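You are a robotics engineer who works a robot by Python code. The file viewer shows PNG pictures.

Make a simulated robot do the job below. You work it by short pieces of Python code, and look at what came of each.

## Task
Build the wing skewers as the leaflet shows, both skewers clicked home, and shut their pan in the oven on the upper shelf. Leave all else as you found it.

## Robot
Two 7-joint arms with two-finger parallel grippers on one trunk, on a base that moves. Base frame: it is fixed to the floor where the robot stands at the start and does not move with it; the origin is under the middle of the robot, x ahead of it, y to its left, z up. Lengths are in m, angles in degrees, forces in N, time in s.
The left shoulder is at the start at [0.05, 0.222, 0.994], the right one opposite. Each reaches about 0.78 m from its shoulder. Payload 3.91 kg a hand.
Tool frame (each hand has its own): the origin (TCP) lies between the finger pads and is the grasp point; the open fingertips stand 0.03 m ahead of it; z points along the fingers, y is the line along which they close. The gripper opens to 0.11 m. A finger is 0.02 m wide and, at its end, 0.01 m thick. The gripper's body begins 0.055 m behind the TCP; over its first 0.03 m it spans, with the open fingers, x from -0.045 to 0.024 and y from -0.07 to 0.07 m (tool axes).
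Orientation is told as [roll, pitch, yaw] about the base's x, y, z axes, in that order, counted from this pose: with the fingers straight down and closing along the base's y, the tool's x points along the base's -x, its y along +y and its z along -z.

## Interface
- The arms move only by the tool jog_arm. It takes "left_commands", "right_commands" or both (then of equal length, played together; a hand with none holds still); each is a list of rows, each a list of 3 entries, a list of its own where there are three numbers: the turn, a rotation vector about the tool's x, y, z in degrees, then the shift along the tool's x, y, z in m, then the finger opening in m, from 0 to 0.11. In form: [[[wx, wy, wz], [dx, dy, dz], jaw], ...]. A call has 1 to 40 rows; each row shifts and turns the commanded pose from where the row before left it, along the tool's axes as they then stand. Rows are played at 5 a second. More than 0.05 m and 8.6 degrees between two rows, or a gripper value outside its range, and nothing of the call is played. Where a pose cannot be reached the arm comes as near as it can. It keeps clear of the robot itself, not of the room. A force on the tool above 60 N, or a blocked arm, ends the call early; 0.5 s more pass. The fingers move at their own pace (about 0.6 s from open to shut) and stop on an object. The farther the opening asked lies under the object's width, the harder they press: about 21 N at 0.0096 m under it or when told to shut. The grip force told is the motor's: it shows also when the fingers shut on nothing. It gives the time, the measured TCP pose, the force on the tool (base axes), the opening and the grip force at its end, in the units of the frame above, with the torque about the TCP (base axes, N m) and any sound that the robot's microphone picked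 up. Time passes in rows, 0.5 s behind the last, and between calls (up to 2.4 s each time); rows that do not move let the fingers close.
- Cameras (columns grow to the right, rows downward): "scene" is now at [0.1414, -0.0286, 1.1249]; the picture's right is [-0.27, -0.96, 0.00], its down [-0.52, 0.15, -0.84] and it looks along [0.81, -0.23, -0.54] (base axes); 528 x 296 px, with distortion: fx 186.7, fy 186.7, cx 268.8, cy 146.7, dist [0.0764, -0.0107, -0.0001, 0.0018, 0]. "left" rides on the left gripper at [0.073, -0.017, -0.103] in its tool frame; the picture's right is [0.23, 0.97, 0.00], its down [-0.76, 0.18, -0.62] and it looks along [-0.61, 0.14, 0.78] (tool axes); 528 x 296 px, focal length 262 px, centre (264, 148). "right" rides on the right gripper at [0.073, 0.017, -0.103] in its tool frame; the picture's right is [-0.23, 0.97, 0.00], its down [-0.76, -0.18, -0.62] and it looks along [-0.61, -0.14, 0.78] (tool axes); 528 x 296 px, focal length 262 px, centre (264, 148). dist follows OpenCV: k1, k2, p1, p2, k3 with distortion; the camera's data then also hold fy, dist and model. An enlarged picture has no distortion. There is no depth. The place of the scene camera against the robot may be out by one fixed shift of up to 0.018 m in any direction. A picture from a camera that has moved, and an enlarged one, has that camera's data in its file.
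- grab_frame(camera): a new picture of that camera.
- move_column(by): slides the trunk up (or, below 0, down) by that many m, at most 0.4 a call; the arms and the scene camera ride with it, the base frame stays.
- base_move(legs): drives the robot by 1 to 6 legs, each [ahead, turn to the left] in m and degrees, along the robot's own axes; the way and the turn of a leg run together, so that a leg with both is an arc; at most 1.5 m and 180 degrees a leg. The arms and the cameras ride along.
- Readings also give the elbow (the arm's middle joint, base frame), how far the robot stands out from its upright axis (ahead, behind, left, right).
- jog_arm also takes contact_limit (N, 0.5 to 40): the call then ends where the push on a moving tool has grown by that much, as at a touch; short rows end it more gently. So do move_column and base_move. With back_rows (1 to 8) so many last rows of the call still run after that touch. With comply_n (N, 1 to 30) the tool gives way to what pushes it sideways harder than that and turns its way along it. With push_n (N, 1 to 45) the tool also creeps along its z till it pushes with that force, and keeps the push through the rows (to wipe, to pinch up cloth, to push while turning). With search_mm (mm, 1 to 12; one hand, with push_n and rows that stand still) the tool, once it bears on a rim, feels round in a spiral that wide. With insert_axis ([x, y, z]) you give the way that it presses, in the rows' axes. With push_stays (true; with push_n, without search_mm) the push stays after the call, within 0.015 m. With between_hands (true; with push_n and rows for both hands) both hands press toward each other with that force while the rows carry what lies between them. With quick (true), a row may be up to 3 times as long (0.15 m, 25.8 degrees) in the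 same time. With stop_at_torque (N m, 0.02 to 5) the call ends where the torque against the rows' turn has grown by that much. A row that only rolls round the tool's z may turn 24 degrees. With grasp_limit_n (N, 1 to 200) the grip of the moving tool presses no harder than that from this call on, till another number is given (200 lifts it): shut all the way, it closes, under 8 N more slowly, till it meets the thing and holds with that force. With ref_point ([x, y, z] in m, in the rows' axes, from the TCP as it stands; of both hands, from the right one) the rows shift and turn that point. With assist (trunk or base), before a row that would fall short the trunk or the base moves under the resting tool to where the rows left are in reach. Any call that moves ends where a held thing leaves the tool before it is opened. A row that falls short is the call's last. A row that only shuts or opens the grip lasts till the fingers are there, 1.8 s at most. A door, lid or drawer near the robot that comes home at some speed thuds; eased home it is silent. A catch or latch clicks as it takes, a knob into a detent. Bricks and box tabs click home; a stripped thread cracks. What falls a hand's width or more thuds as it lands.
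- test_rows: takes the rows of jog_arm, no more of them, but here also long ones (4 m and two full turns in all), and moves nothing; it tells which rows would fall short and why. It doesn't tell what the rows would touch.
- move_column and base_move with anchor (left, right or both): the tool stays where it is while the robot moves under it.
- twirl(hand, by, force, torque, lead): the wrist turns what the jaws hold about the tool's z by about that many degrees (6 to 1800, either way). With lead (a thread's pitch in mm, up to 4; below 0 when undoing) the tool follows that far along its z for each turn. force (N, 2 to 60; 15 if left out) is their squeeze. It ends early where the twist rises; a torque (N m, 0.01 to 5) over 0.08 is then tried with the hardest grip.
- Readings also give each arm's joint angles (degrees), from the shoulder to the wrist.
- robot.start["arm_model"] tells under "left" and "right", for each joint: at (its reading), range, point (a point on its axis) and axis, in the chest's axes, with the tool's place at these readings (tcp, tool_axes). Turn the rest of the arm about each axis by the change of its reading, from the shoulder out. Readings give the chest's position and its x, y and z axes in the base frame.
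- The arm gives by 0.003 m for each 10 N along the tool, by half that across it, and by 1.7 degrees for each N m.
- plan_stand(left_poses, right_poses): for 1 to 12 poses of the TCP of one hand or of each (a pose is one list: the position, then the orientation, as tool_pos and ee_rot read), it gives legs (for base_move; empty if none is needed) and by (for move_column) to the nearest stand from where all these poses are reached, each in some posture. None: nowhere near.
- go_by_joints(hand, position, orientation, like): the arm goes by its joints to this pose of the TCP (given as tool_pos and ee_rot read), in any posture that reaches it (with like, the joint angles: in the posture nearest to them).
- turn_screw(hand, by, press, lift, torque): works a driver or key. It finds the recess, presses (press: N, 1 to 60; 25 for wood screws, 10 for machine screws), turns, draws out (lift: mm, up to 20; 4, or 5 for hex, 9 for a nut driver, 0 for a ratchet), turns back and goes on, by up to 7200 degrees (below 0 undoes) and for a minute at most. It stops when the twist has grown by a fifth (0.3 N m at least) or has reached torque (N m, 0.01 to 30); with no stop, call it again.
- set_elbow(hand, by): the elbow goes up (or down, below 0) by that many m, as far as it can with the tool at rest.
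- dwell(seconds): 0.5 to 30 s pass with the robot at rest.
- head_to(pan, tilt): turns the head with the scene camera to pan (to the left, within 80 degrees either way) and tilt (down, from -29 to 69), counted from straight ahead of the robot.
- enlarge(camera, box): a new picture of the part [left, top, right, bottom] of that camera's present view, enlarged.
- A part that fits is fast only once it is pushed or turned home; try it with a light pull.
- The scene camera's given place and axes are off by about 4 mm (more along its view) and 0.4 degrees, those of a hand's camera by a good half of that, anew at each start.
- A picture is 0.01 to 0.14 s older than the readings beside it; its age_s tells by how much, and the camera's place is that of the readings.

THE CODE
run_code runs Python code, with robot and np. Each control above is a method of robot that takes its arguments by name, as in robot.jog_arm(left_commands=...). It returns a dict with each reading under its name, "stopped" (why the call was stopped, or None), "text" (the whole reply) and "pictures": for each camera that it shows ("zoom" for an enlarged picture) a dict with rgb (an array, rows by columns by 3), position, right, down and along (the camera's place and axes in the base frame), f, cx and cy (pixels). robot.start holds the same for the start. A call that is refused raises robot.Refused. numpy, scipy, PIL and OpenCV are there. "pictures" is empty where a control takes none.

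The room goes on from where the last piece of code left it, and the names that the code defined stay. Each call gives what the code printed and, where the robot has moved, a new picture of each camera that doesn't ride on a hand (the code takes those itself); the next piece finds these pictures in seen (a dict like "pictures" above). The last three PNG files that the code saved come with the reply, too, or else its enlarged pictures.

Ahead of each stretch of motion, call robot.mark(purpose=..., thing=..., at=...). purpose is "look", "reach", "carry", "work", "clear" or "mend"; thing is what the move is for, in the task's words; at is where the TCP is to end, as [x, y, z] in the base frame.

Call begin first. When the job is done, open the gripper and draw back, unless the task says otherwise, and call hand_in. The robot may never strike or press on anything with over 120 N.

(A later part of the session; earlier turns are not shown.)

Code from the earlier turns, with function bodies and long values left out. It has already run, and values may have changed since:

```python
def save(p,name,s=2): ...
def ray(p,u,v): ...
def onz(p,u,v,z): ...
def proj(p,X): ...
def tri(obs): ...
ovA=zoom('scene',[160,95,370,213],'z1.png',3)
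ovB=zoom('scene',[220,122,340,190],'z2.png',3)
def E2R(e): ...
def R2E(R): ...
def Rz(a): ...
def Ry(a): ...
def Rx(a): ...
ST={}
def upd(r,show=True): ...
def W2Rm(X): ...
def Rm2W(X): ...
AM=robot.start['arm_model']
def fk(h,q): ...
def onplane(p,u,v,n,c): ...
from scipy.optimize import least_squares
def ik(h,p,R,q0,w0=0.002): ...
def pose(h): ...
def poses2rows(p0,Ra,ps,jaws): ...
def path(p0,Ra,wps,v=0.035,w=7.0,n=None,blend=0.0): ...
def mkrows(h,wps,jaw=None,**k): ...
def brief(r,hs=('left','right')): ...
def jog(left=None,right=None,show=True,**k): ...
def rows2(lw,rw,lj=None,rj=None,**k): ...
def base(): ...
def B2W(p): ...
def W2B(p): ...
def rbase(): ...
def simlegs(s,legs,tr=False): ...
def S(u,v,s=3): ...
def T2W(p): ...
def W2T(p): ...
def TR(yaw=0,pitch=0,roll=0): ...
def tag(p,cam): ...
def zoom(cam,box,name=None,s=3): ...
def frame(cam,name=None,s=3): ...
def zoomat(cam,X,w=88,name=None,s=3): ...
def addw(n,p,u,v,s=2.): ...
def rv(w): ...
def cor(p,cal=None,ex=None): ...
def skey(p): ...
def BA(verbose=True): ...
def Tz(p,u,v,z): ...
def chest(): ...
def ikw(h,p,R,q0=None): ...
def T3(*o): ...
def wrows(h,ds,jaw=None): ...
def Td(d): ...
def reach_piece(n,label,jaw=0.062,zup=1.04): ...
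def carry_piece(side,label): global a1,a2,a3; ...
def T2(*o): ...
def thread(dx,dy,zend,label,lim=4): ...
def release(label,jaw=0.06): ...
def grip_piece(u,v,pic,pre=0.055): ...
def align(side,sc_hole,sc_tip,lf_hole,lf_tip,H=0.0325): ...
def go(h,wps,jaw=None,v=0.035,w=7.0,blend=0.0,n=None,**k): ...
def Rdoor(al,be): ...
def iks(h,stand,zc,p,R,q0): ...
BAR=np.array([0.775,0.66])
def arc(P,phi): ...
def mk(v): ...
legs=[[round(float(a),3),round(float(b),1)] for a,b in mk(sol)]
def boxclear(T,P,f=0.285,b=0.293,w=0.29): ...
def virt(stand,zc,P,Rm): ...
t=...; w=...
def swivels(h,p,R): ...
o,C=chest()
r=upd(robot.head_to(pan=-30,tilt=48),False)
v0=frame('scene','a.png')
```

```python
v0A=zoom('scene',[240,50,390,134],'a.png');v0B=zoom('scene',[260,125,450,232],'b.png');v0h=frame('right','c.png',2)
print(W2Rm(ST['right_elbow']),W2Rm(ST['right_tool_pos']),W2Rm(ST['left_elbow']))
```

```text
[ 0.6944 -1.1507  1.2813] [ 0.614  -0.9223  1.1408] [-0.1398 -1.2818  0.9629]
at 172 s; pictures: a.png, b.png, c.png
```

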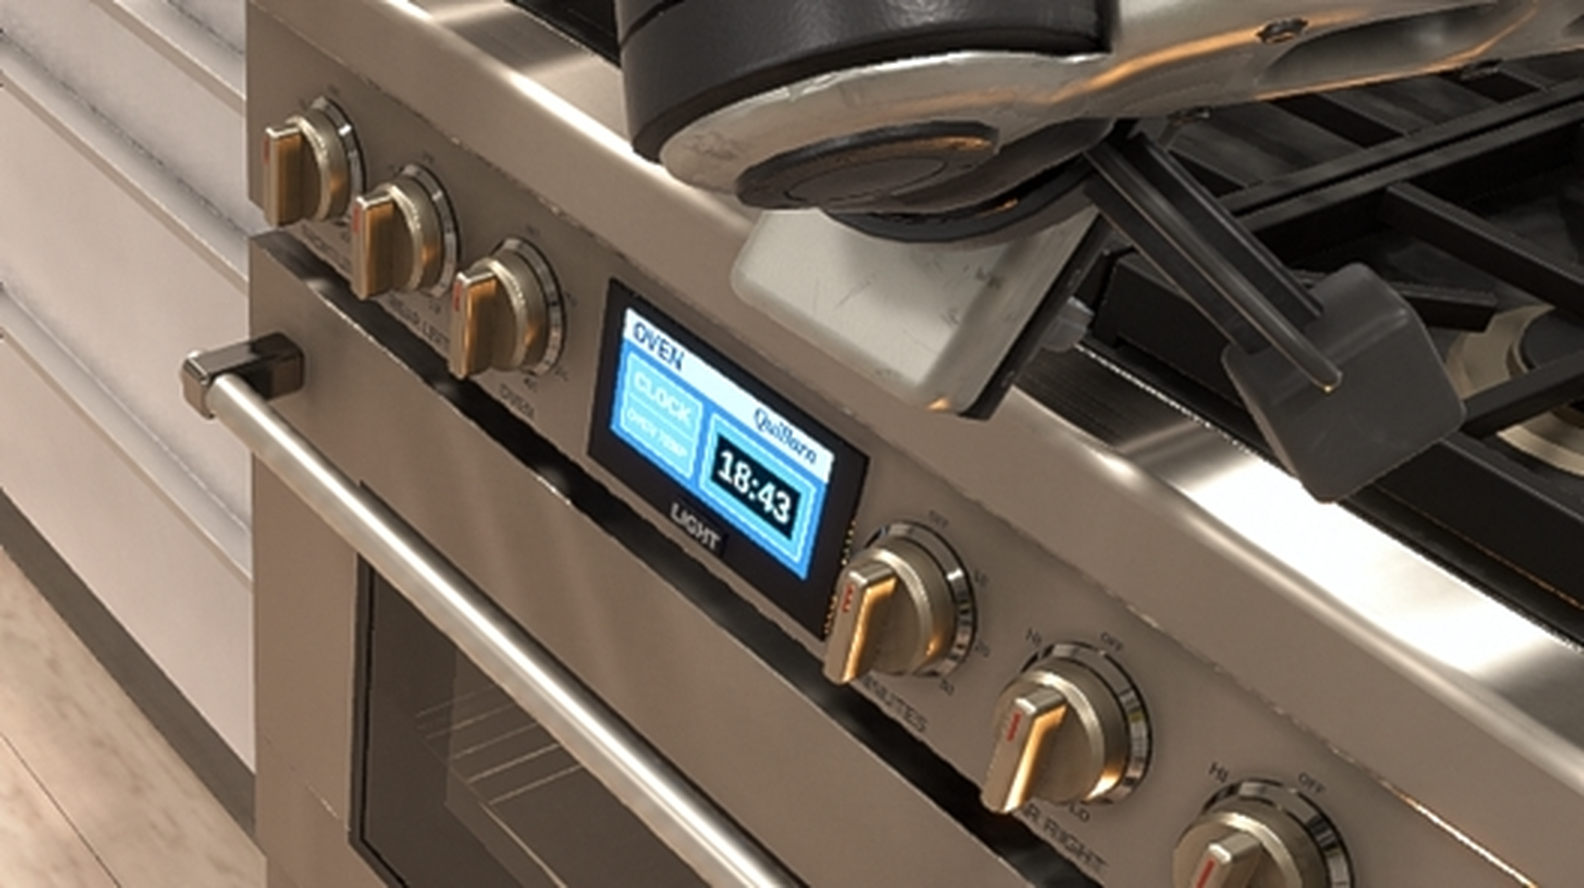

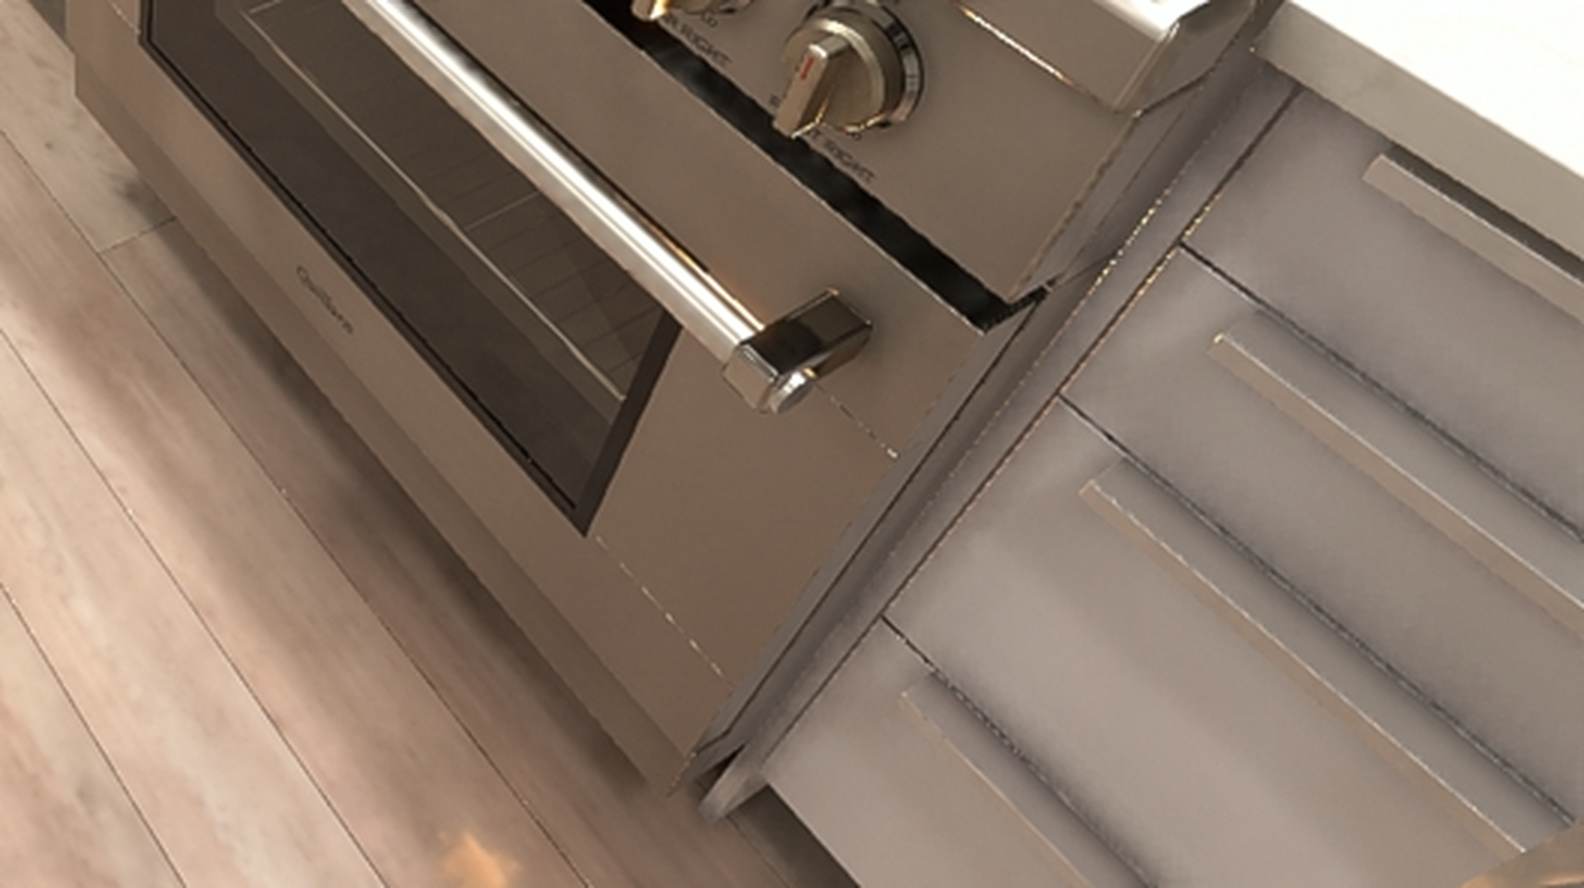

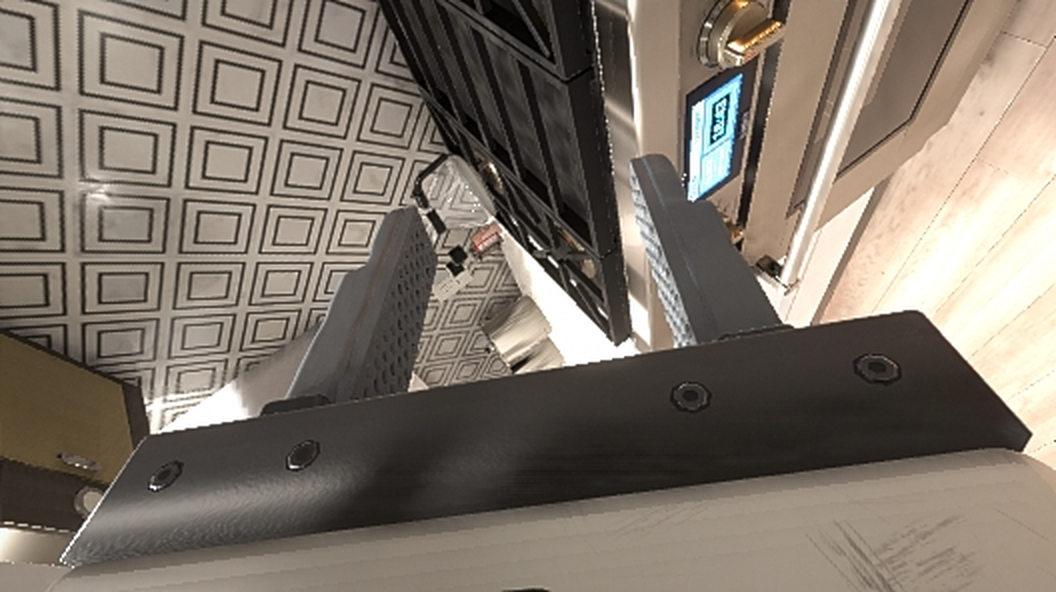

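```python
r=upd(robot.move_column(by=-0.40),False)
if r['stopped'] is None: r=upd(robot.move_column(by=-0.06),False)
brief(r);print(r['trunk travel left (down, up)'])
v1=frame('scene','a.png');v1h=frame('right','b.png');v1l=frame('left','c.png',2)
```

```text
t 178.2 stopped None base [0.6565, -1.1813, 110.6] chest [0.6551, -1.1812, 0.7705]
  left [0.25, -0.8816, 0.5221] [-0.2, -45.1, 111.6] F [-0.1, 0.1, -0.8] T [-0.01, -0.01, 0.0] w 0.0403 g 0.0 q [-2.6, 25.6, -0.2, 133.4, 16.3, -83.3, 18.4] elb [0.3073, -1.2534, 0.5008]
  right [0.8922, -0.6564, 0.6828] [-61.4, -9.9, 128.9] F [0.1, 0.4, -0.4] T [0.02, 0.01, -0.02] w 0.0602 g 0.0 q [116.7, 65.7, -119.9, 128.0, 43.0, -114.5, 39.6] elb [1.0469, -0.8414, 0.8243]
[-0.012, 0.471]
at 178 s; pictures: scene, a.png, b.png, c.png
```

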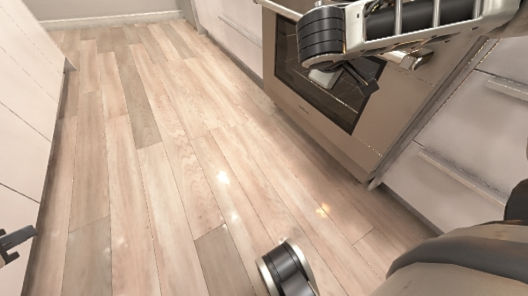

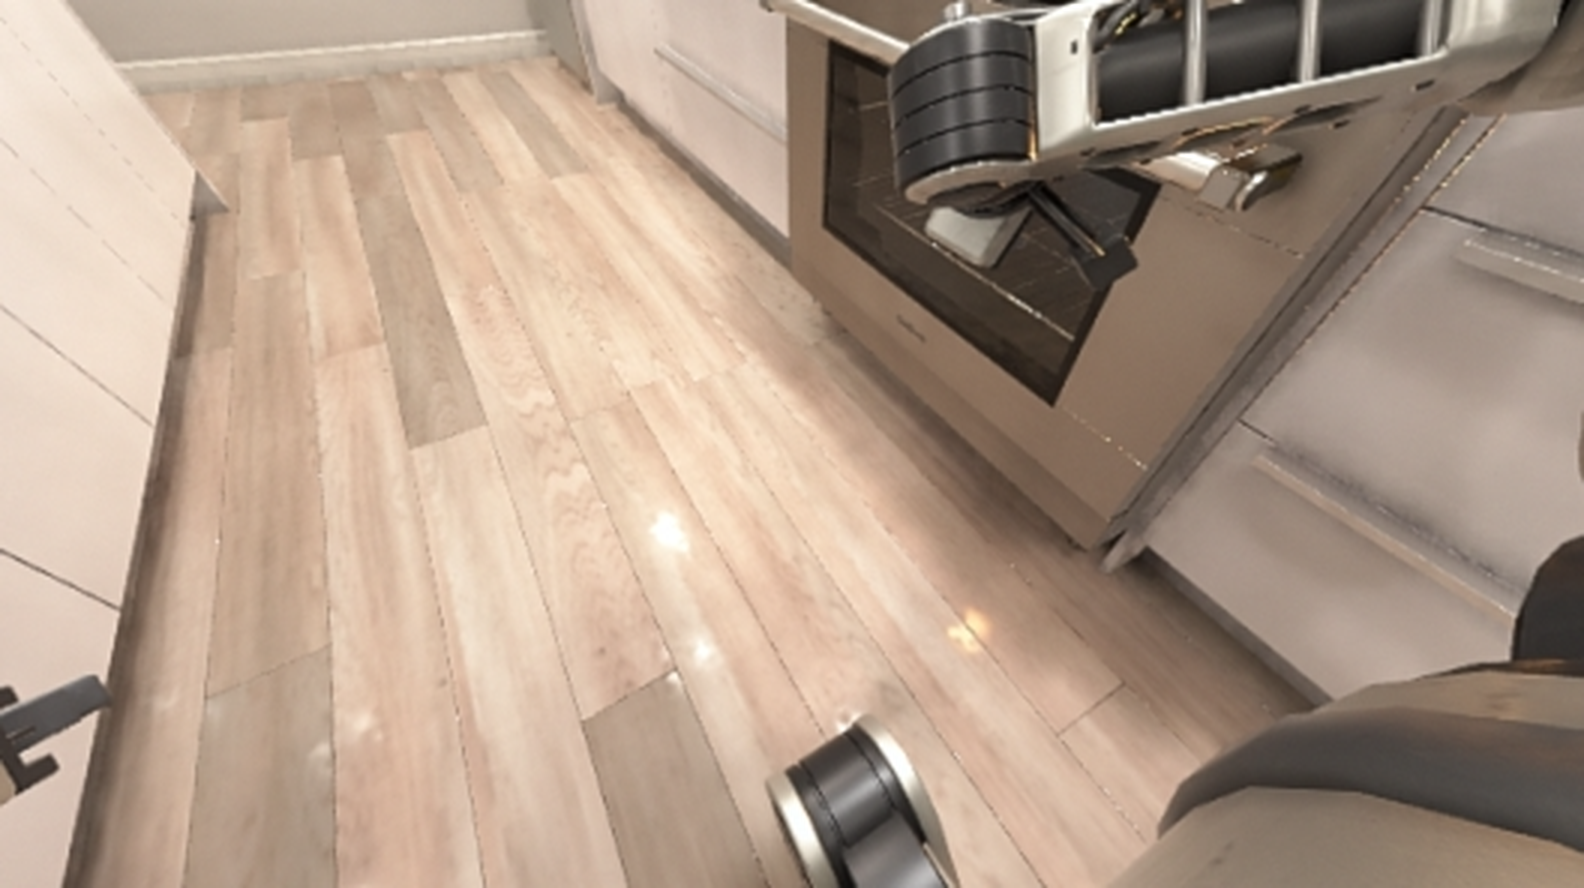

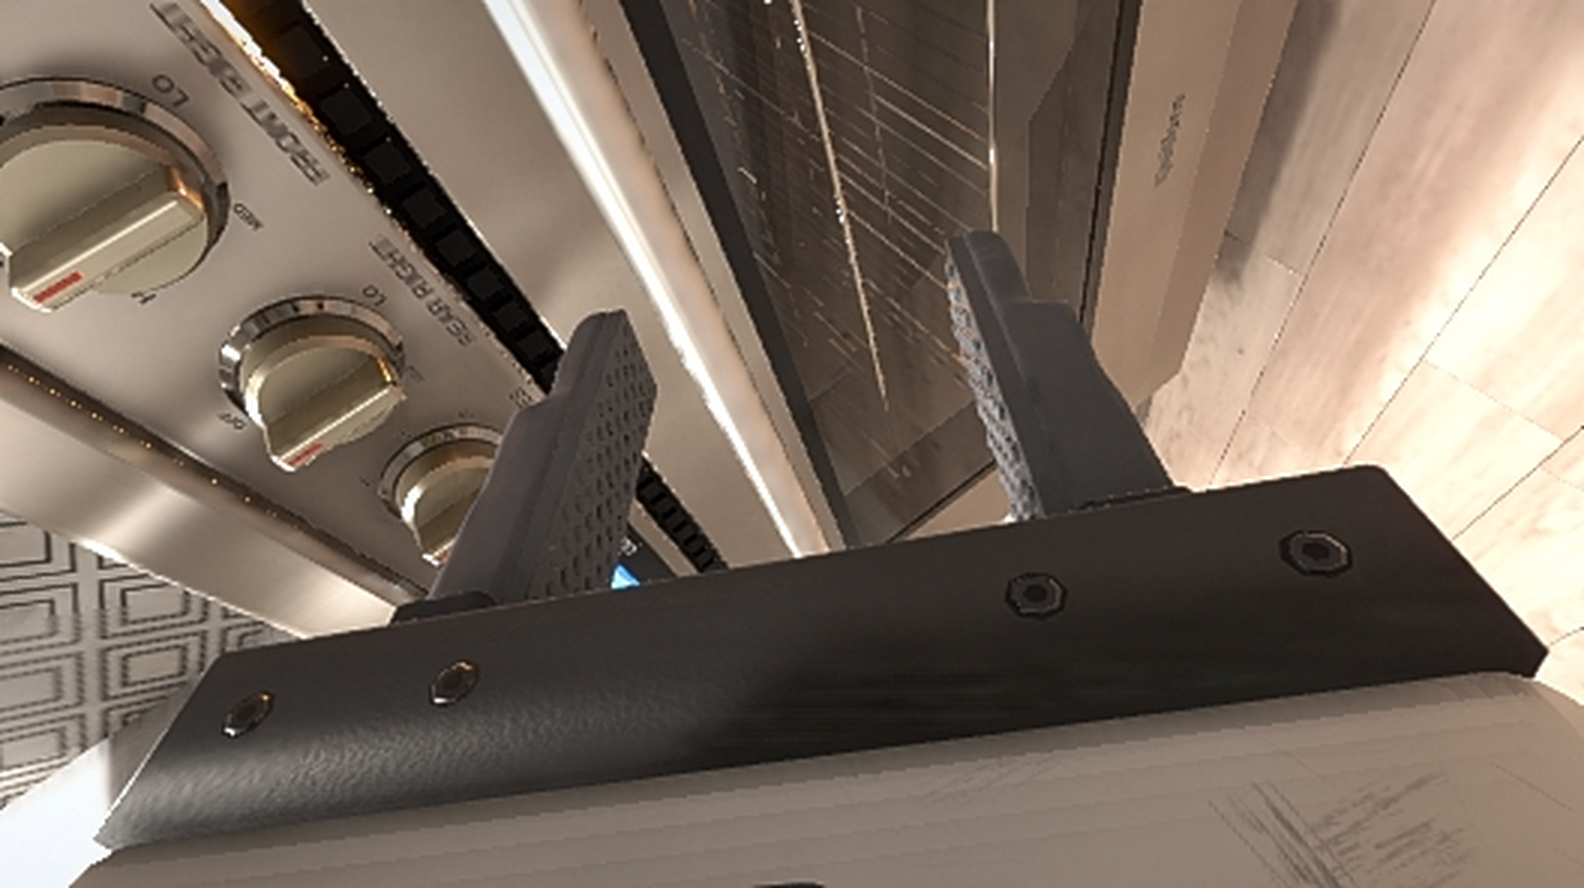

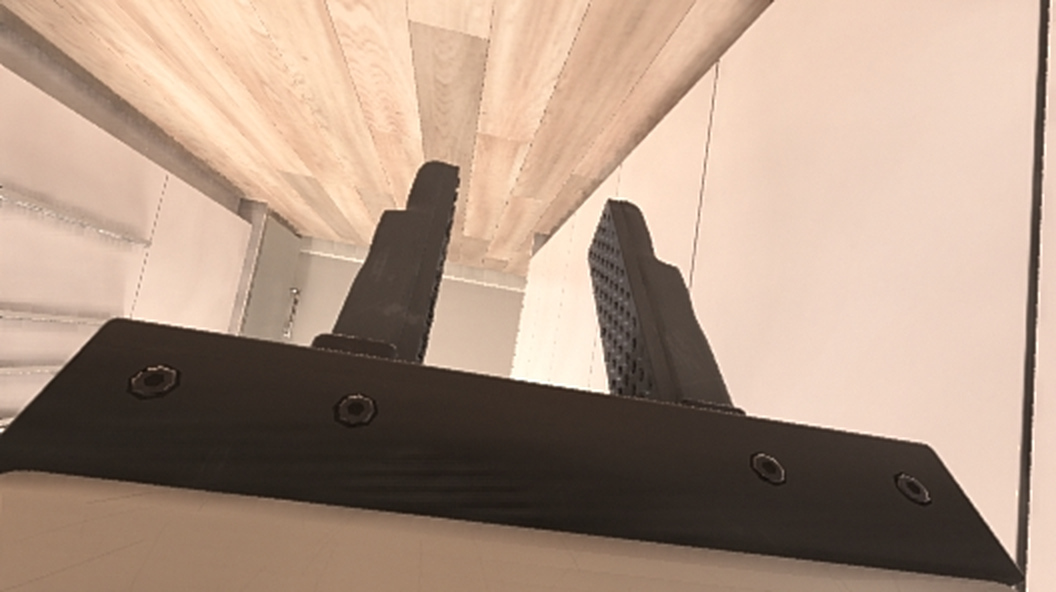

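```python
v1A=zoom('scene',[330,20,480,104],'a.png');v1B=zoom('scene',[290,110,440,194],'b.png');v1C=zoom('scene',[220,222,352,296],'c.png',2)
for z in (0.1,0.2,0.3):
    print(z,[W2B(onz(cor(v1),*S(u,v),z)).round(3) for u,v in [(770,780),(865,715),(815,887),(955,880),(930,790)]])
```

```text
0.1 [array([ 0.255, -0.092,  0.1  ]), array([ 0.258, -0.228,  0.1  ]), array([ 0.148, -0.09 ,  0.1  ]), array([ 0.081, -0.223,  0.1  ]), array([ 0.156, -0.25 ,  0.1  ])]
0.2 [array([ 0.236, -0.086,  0.2  ]), array([ 0.238, -0.205,  0.2  ]), array([ 0.142, -0.085,  0.2  ]), array([ 0.084, -0.2  ,  0.2  ]), array([ 0.149, -0.224,  0.2  ])]
0.3 [array([ 0.216, -0.08 ,  0.3  ]), array([ 0.218, -0.181,  0.3  ]), array([ 0.137, -0.079,  0.3  ]), array([ 0.087, -0.177,  0.3  ]), array([ 0.142, -0.197,  0.3  ])]
at 178 s; pictures: a.png, b.png, c.png
```

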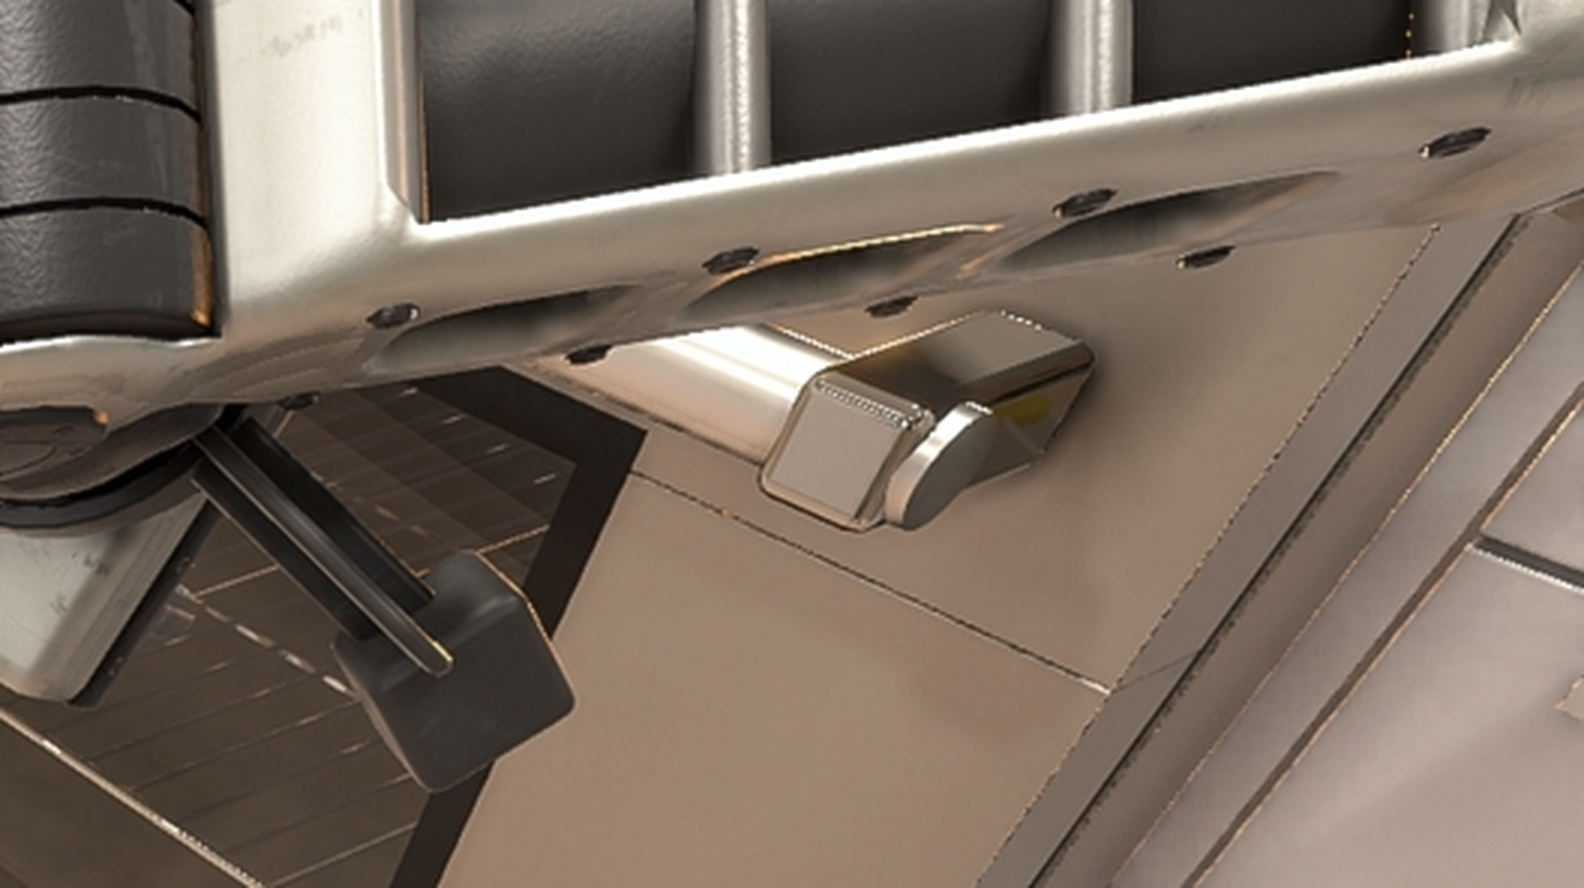

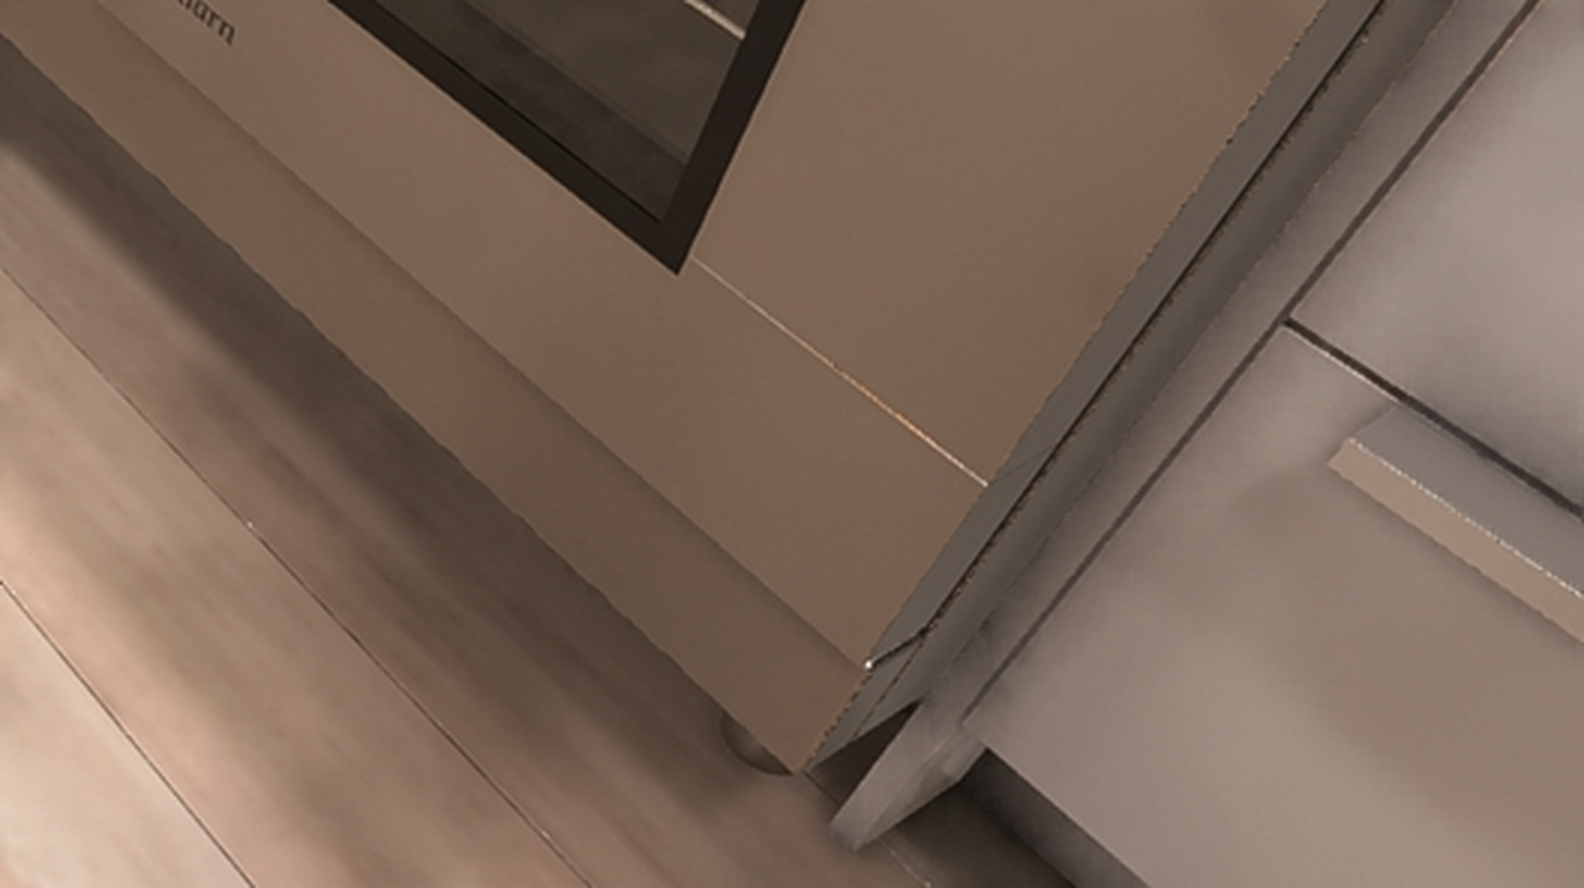

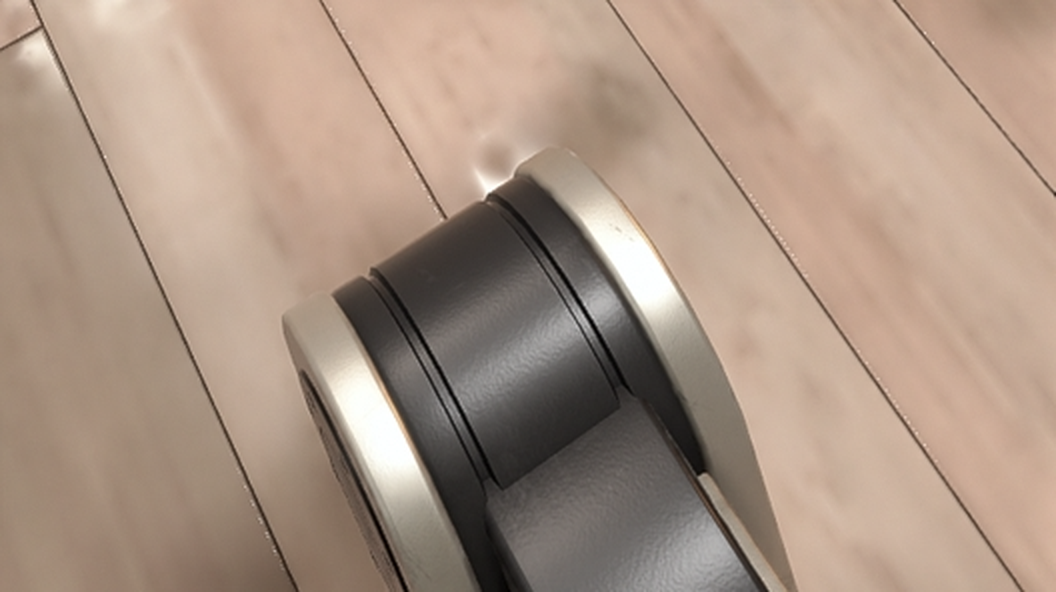

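```python
prs=dict(winBR=[(v0B,586,538),(v1B,678,276)],doorBR=[(v0B,694,752),(v1B,868,665)],seamLo=[(v0B,736,691),(v1B,989,486)],seamHi=[(v0B,898,457),(v1A,1110,691)],
 barEnd=[(v0B,793,394),(v1A,947,468)],plinth=[(v0B,667,797),(v1B,800,775)],cabfoot=[(v0B,712,824),(v1B,852,853)],drawerH=[(v0B,907,692),(v1B,1351,438)],seamC=[(v0B,884,619),(v1B,1286,321)],
 winBL=[(v0B,139,42),(v1,822,226)],knobFR=[(v0B,808,68),(v1h,57,287)],knobRR=[(v0A,1014,726),(v1h,305,454)],barL=[(v0A,222,394),(v1,778,5)],floor=[(v0,706,757),(v1,675,670)],floor2=[(v0,558,543),(v1,488,425)])
for n,o in prs.items():
    X_,e=T3(*o);print(n,W2Rm(X_),e)
print('x-check',W2Rm(T3((v0B,586,538),(ovA,1173,529),(v1B,678,276))[0]),W2Rm(T3((v0B,139,42),(ovA,554,802))[0]),T3((v0B,139,42),(ovA,554,802))[1])
for pts in ([(v1,675,670),(v1,790,887),(v1,488,425)],[(v1,583,720),(v1,410,448),(v1,357,200)]): print([W2Rm(onz(cor(p_),*S(u,v),0)) for p_,u,v in pts])
```

```text
winBR [ 0.8536 -0.8982  0.2988] [0.0008, 0.0008]
doorBR [ 0.873  -1.038   0.1837] [0.0009, 0.0009]
seamLo [ 0.8573 -1.0416  0.3142] [0.0013, 0.0013]
seamHi [ 0.8618 -1.0381  0.5998] [0.0011, 0.0011]
barEnd [ 0.7965 -1.0007  0.6568] [0.0002, 0.0002]
plinth [ 0.8744 -1.0409  0.0997] [0.0007, 0.0007]
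cabfoot [ 0.9403 -1.0609  0.0031] [0.0011, 0.0011]
drawerH [ 0.919  -1.1055  0.3721] [0.0013, 0.0013]
seamC [ 0.9393 -1.0635  0.3799] [0.0016, 0.0016]
winBL [ 0.8314 -0.2747  0.2956] [0.0007, 0.0007]
knobFR [ 0.8115 -0.9119  0.8142] [0.0097, 0.0097]
knobRR [ 0.8059 -0.8155  0.8139] [0.0077, 0.0077]
barL [ 0.7804 -0.1888  0.6388] [0.0038, 0.0038]
floor [ 0.2414 -0.8735  0.0245] [0.0045, 0.0045]
floor2 [ 0.0826 -0.1983  0.0006] [0.0008, 0.0008]
x-check [ 0.8622 -0.8922  0.2838] [ 0.8387 -0.2601  0.2793] [0.001, 0.001]
[array([ 0.2456, -0.8633,  0.    ]), array([ 0.2815, -1.1653,  0.    ]), array([ 0.0834, -0.1974,  0.    ])]
[array([ 0.1106, -0.8644,  0.    ]), array([-0.0564, -0.1937,  0.    ]), array([-0.095 ,  0.9907,  0.    ])]
at 178 s; pictures: none, as the robot has not moved
```

```python
def linefit(obs,x0,r0=0.014,wslope=0.02):
    rays=[]
    for p_,u,v,sg in obs:
        o,d=ray(cor(p_),*S(u,v));rays.append((W2Rm(o),W2Rm(d),sg))
    def f(x):
        P=np.array([x[0],-0.9,x[1]]);a=np.array([x[2],1,0]);out=[]
        for o,d,sg in rays:
            n=np.cross(d,a);n/=np.linalg.norm(n);dist=(o-P)@n
            out.append((dist-sg*x[3])/0.001)
        return np.r_[out,x[2]/wslope,(x[3]-r0)/0.003]
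    s=least_squares(f,np.r_[x0,0,r0],x_scale=0.01);return s.x,s.fun.round(1)
print(linefit([(v1h,484,0,1),(v1h,797,556,1),(v1h,600,0,-1),(v1h,843,548,-1),(v1A,947,468,0),(v0B,793,394,0)],[0.79,0.655]))
print(linefit([(v1h,484,0,1),(v1h,797,556,1),(v1h,600,0,-1),(v1h,843,548,-1),(v0h,884*1.5,0,0),(v0h,789*1.5,275*1.5,0)],[0.79,0.655]))
print('upper rack',linefit([(v1h,795,0,0),(v1h,884,400,0),(v1A,215,610,0),(v1A,345,690,0),(ovB,168,549,0),(ovB,1165,203,0)],[0.92,0.5]))
```

```text
(array([ 0.795 ,  0.6528, -0.0564,  0.0159]), array([-0.6, -0.2, -0.1, -0.9,  2.2, -0.6, -2.8,  0.6]))
(array([ 0.803 ,  0.6502, -0.0429,  0.0166]), array([ 0.3, -0.1,  1.1, -1.3, -0.1,  0.1, -2.1,  0.9]))
upper rack (array([0.8279, 0.532 , 0.043 , 0.014 ]), array([ 15.4,   3.5, -19.9, -18.1,  -3.3,  22.5,   2.2,   0. ]))
at 178 s; pictures: none, as the robot has not moved
```

```python
TH=22.1;nX=Rm2W([1,0,0]);nY=Rm2W([0,1,0])
for n,o in prs.items():
    X_,e=T3(*o);print(n,W2Rm(X_),e)
print(linefit([(v1h,484,0,1),(v1h,797,556,1),(v1h,600,0,-1),(v1h,843,548,-1),(v1A,947,468,0),(v0B,793,394,0)],[0.76,0.655]))
print(linefit([(v1h,484,0,1),(v1h,797,556,1),(v1h,600,0,-1),(v1h,843,548,-1),(v0h,884*1.5,0,0),(v0h,789*1.5,275*1.5,0)],[0.76,0.655]))
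print('upper rack',linefit([(v1h,795,0,0),(v1h,884,400,0),(ovB,168,549,0),(ovB,1165,203,0)],[0.9,0.5]))
print('lower rack',linefit([(v1h,990,0,0),(v1h,995,225,0),(ovB,197,800,0),(ovB,1080,453,0)],[0.9,0.35]))
print(rbase(),W2Rm(ST['right_tool_pos']),W2Rm(ST['right_elbow']))
```

```text
winBR [ 0.8201 -0.9289  0.2988] [0.0008, 0.0008]
doorBR [ 0.8344 -1.0693  0.1837] [0.0009, 0.0009]
seamLo [ 0.8186 -1.0723  0.3142] [0.0013, 0.0013]
seamHi [ 0.8232 -1.069   0.5998] [0.0011, 0.0011]
barEnd [ 0.7593 -1.0292  0.6568] [0.0002, 0.0002]
plinth [ 0.8357 -1.0723  0.0997] [0.0007, 0.0007]
cabfoot [ 0.9008 -1.0946  0.0031] [0.0011, 0.0011]
drawerH [ 0.8779 -1.1385  0.3721] [0.0013, 0.0013]
seamC [ 0.8997 -1.0973  0.3799] [0.0016, 0.0016]
winBL [ 0.8208 -0.305   0.2956] [0.0007, 0.0007]
knobFR [ 0.7776 -0.9411  0.8142] [0.0097, 0.0097]
knobRR [ 0.7755 -0.8445  0.8139] [0.0077, 0.0077]
barL [ 0.7729 -0.2173  0.6388] [0.0038, 0.0038]
floor [ 0.2092 -0.8818  0.0245] [0.0045, 0.0045]
floor2 [ 0.0753 -0.2012  0.0006] [0.0008, 0.0008]
(array([ 0.7593,  0.6533, -0.0278,  0.0157]), array([-0.7,  0.1, -0.4, -0.4,  2. , -0.5, -1.4,  0.6]))
(array([ 0.7698,  0.6501, -0.0071,  0.0166]), array([ 0.2, -0.1,  1.1, -1.2, -0.2,  0.3, -0.4,  0.9]))
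upper rack (array([ 0.8517,  0.5226, -0.0022,  0.014 ]), array([-0.6,  0.6, -0.3,  0.3, -0.1,  0. ]))
lower rack (array([0.7335, 0.5023, 0.0025, 0.014 ]), array([ 0.5, -0.5,  0.2, -0.1,  0.1,  0. ]))
[ 0.1638 -1.3415 88.5   ] [ 0.5797 -0.9438  0.6828] [ 0.6534 -1.1735  0.8243]
at 178 s; pictures: none, as the robot has not moved
```

```python
BAR=np.array([0.765,0.652]);HG=np.array([0.845,0.20]);YG=-0.90
def RW(Rm): return Rz(TH)@Rm
def doorpose(phi,al,be=20,back=0.003,Y=None):
    b=arc(BAR,phi);Rm=Rdoor(al,be);return Rm2W(np.array([b[0],YG if Y is None else Y,b[1]])-Rm[:,2]*back),RW(Rm)
g=doorpose(0,30)
robot.mark(purpose="reach", thing="oven door handle", at=g[0].tolist())
r=go('right',[doorpose(0,30,back=0.075),doorpose(0,30,back=0.008)],jaw=0.065,v=0.025,blend=0.02)
print(W2Rm(ST['right_tool_pos']),W2Rm(ST['right_elbow']))
v2h=frame('right','a.png');v2=zoomat('scene',g[0],176,'b.png')
```

```text
t 180.6 stopped None base [0.6565, -1.1813, 110.6] chest [0.6551, -1.1812, 0.7706]
  right [1.0452, -0.5513, 0.6532] [-61.4, -9.8, 129.2] F [-0.5, 0.1, -0.1] T [0.02, -0.02, 0.0] w 0.0653 g 0.0 q [113.0, 81.2, -120.6, 102.7, 29.2, -83.0, 17.0] elb [1.0983, -0.8969, 0.7841]
  >> right joints allow a turn about the tool's z of: [150.0, -190.0]
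[ 0.761  -0.904   0.6532] [ 0.6802 -1.2442  0.7841]
at 181 s; pictures: scene, a.png, b.png
```

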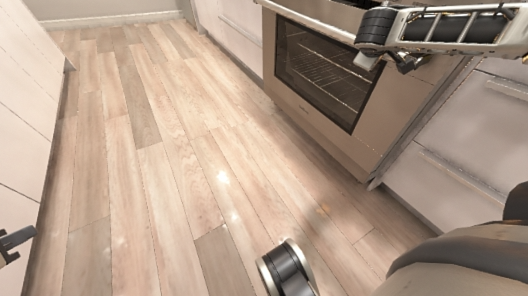

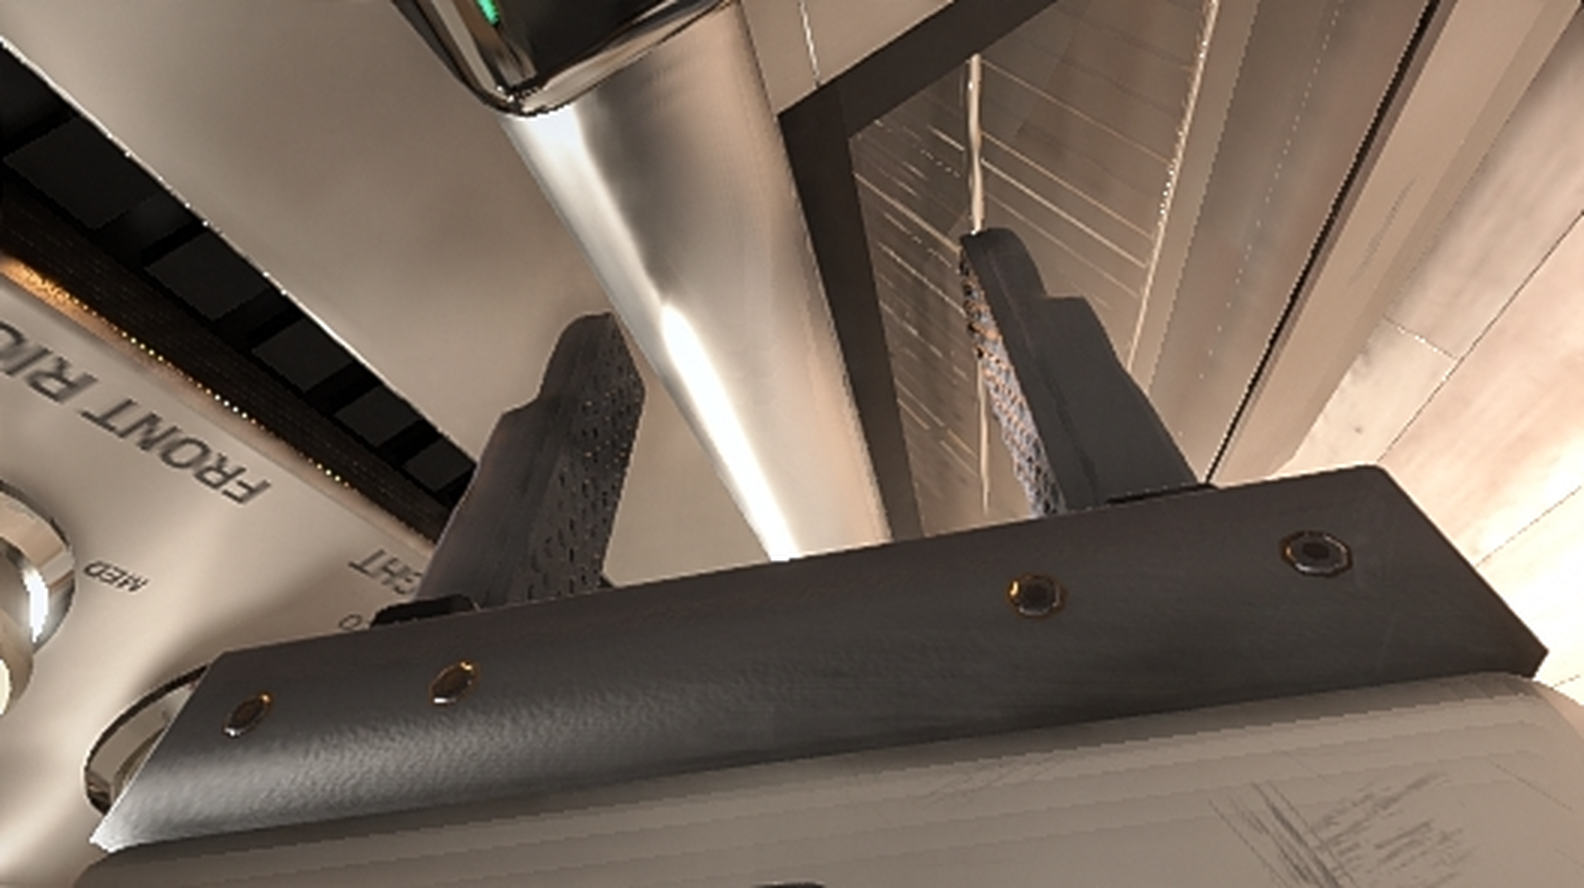

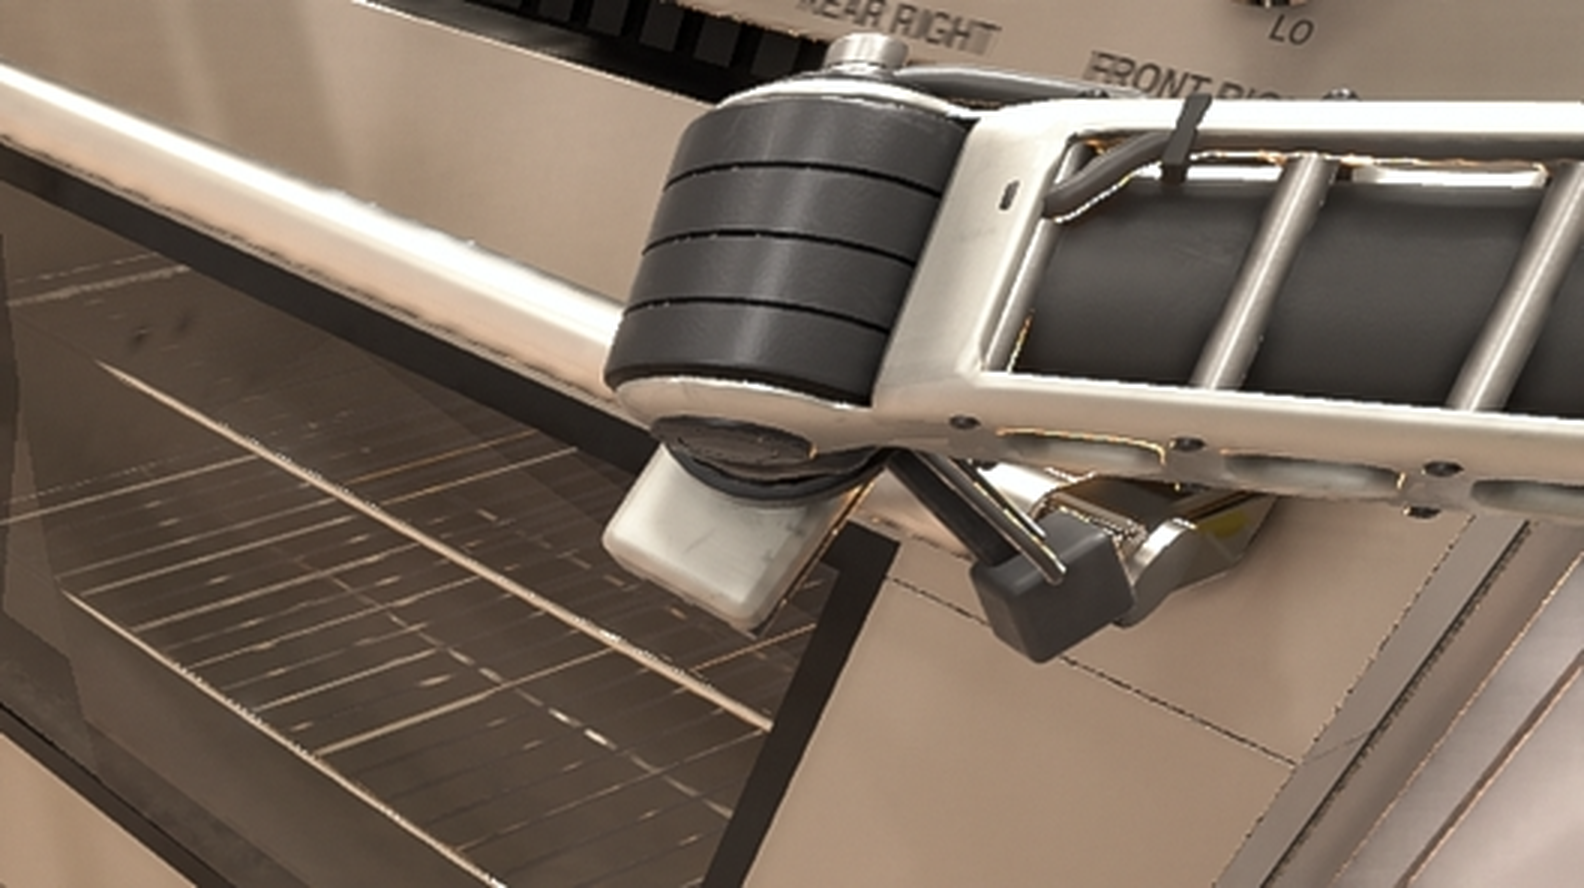

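```python
x,f_=linefit([(v1h,484,0,1),(v1h,797,556,1),(v1h,600,0,-1),(v1h,843,548,-1),(v2h,503,123,1),(v2h,771,560,1),(v2h,745,12,-1),(v2h,891,540,-1)],[0.76,0.655]);print(x,f_)
p,R=pose('right');print(R.T@(Rm2W([x[0],YG,x[1]])-p))
print('upper rack',linefit([(v1h,795,0,0),(v1h,884,400,0),(v2h,974,60,0),(v2h,985,500,0),(v2,105,366,0),(v2,770,725,0),(ovB,168,549,0),(ovB,1165,203,0)],[0.9,0.5]))
```

```text
[ 0.7883  0.6474 -0.0211  0.0176] [-0.7 -0.2  0.  -0.8  0.4  0.7 -0.2  0.8 -1.1  1.2]
[ 0.0051 -0.0086  0.0263]
upper rack (array([ 0.8785,  0.5063, -0.0063,  0.014 ]), array([ 1.5,  3.5,  2.9,  3.8, -2.9, -1.8, -3.1, -3.8, -0.3,  0. ]))
at 181 s; pictures: none, as the robot has not moved
```

```python
for o in ([(v1h,248,216),(v2h,115,579)],[(v1h,323,176),(v2h,262,491)],[(v2h,779,118),(v1A,645,430)],[(v2h,779,118),(v2,896,541)]):
    X_,e=T3(*o);print(W2Rm(X_),e)
def crop(p,box,name,s=8):
    l,t,r_,b=box;save(np.ascontiguousarray(p['rgb'][t:b,l:r_]),name,s)
crop(v1h,[130,0,310,190],'a.png',6)
v2z=zoom('right',[120,0,330,118],'b.png');v2y=zoom('right',[160,85,370,203],'c.png')
```

```text
[ 0.8244 -0.8967  0.7736] [0.0011, 0.0011]
[ 0.8249 -0.8949  0.7437] [0.0013, 0.0013]
[ 0.7386 -0.9681  0.6484] [0.0018, 0.0018]
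[ 0.7421 -0.9654  0.6468] [0.0018, 0.0018]
at 181 s; pictures: a.png, b.png, c.png
```

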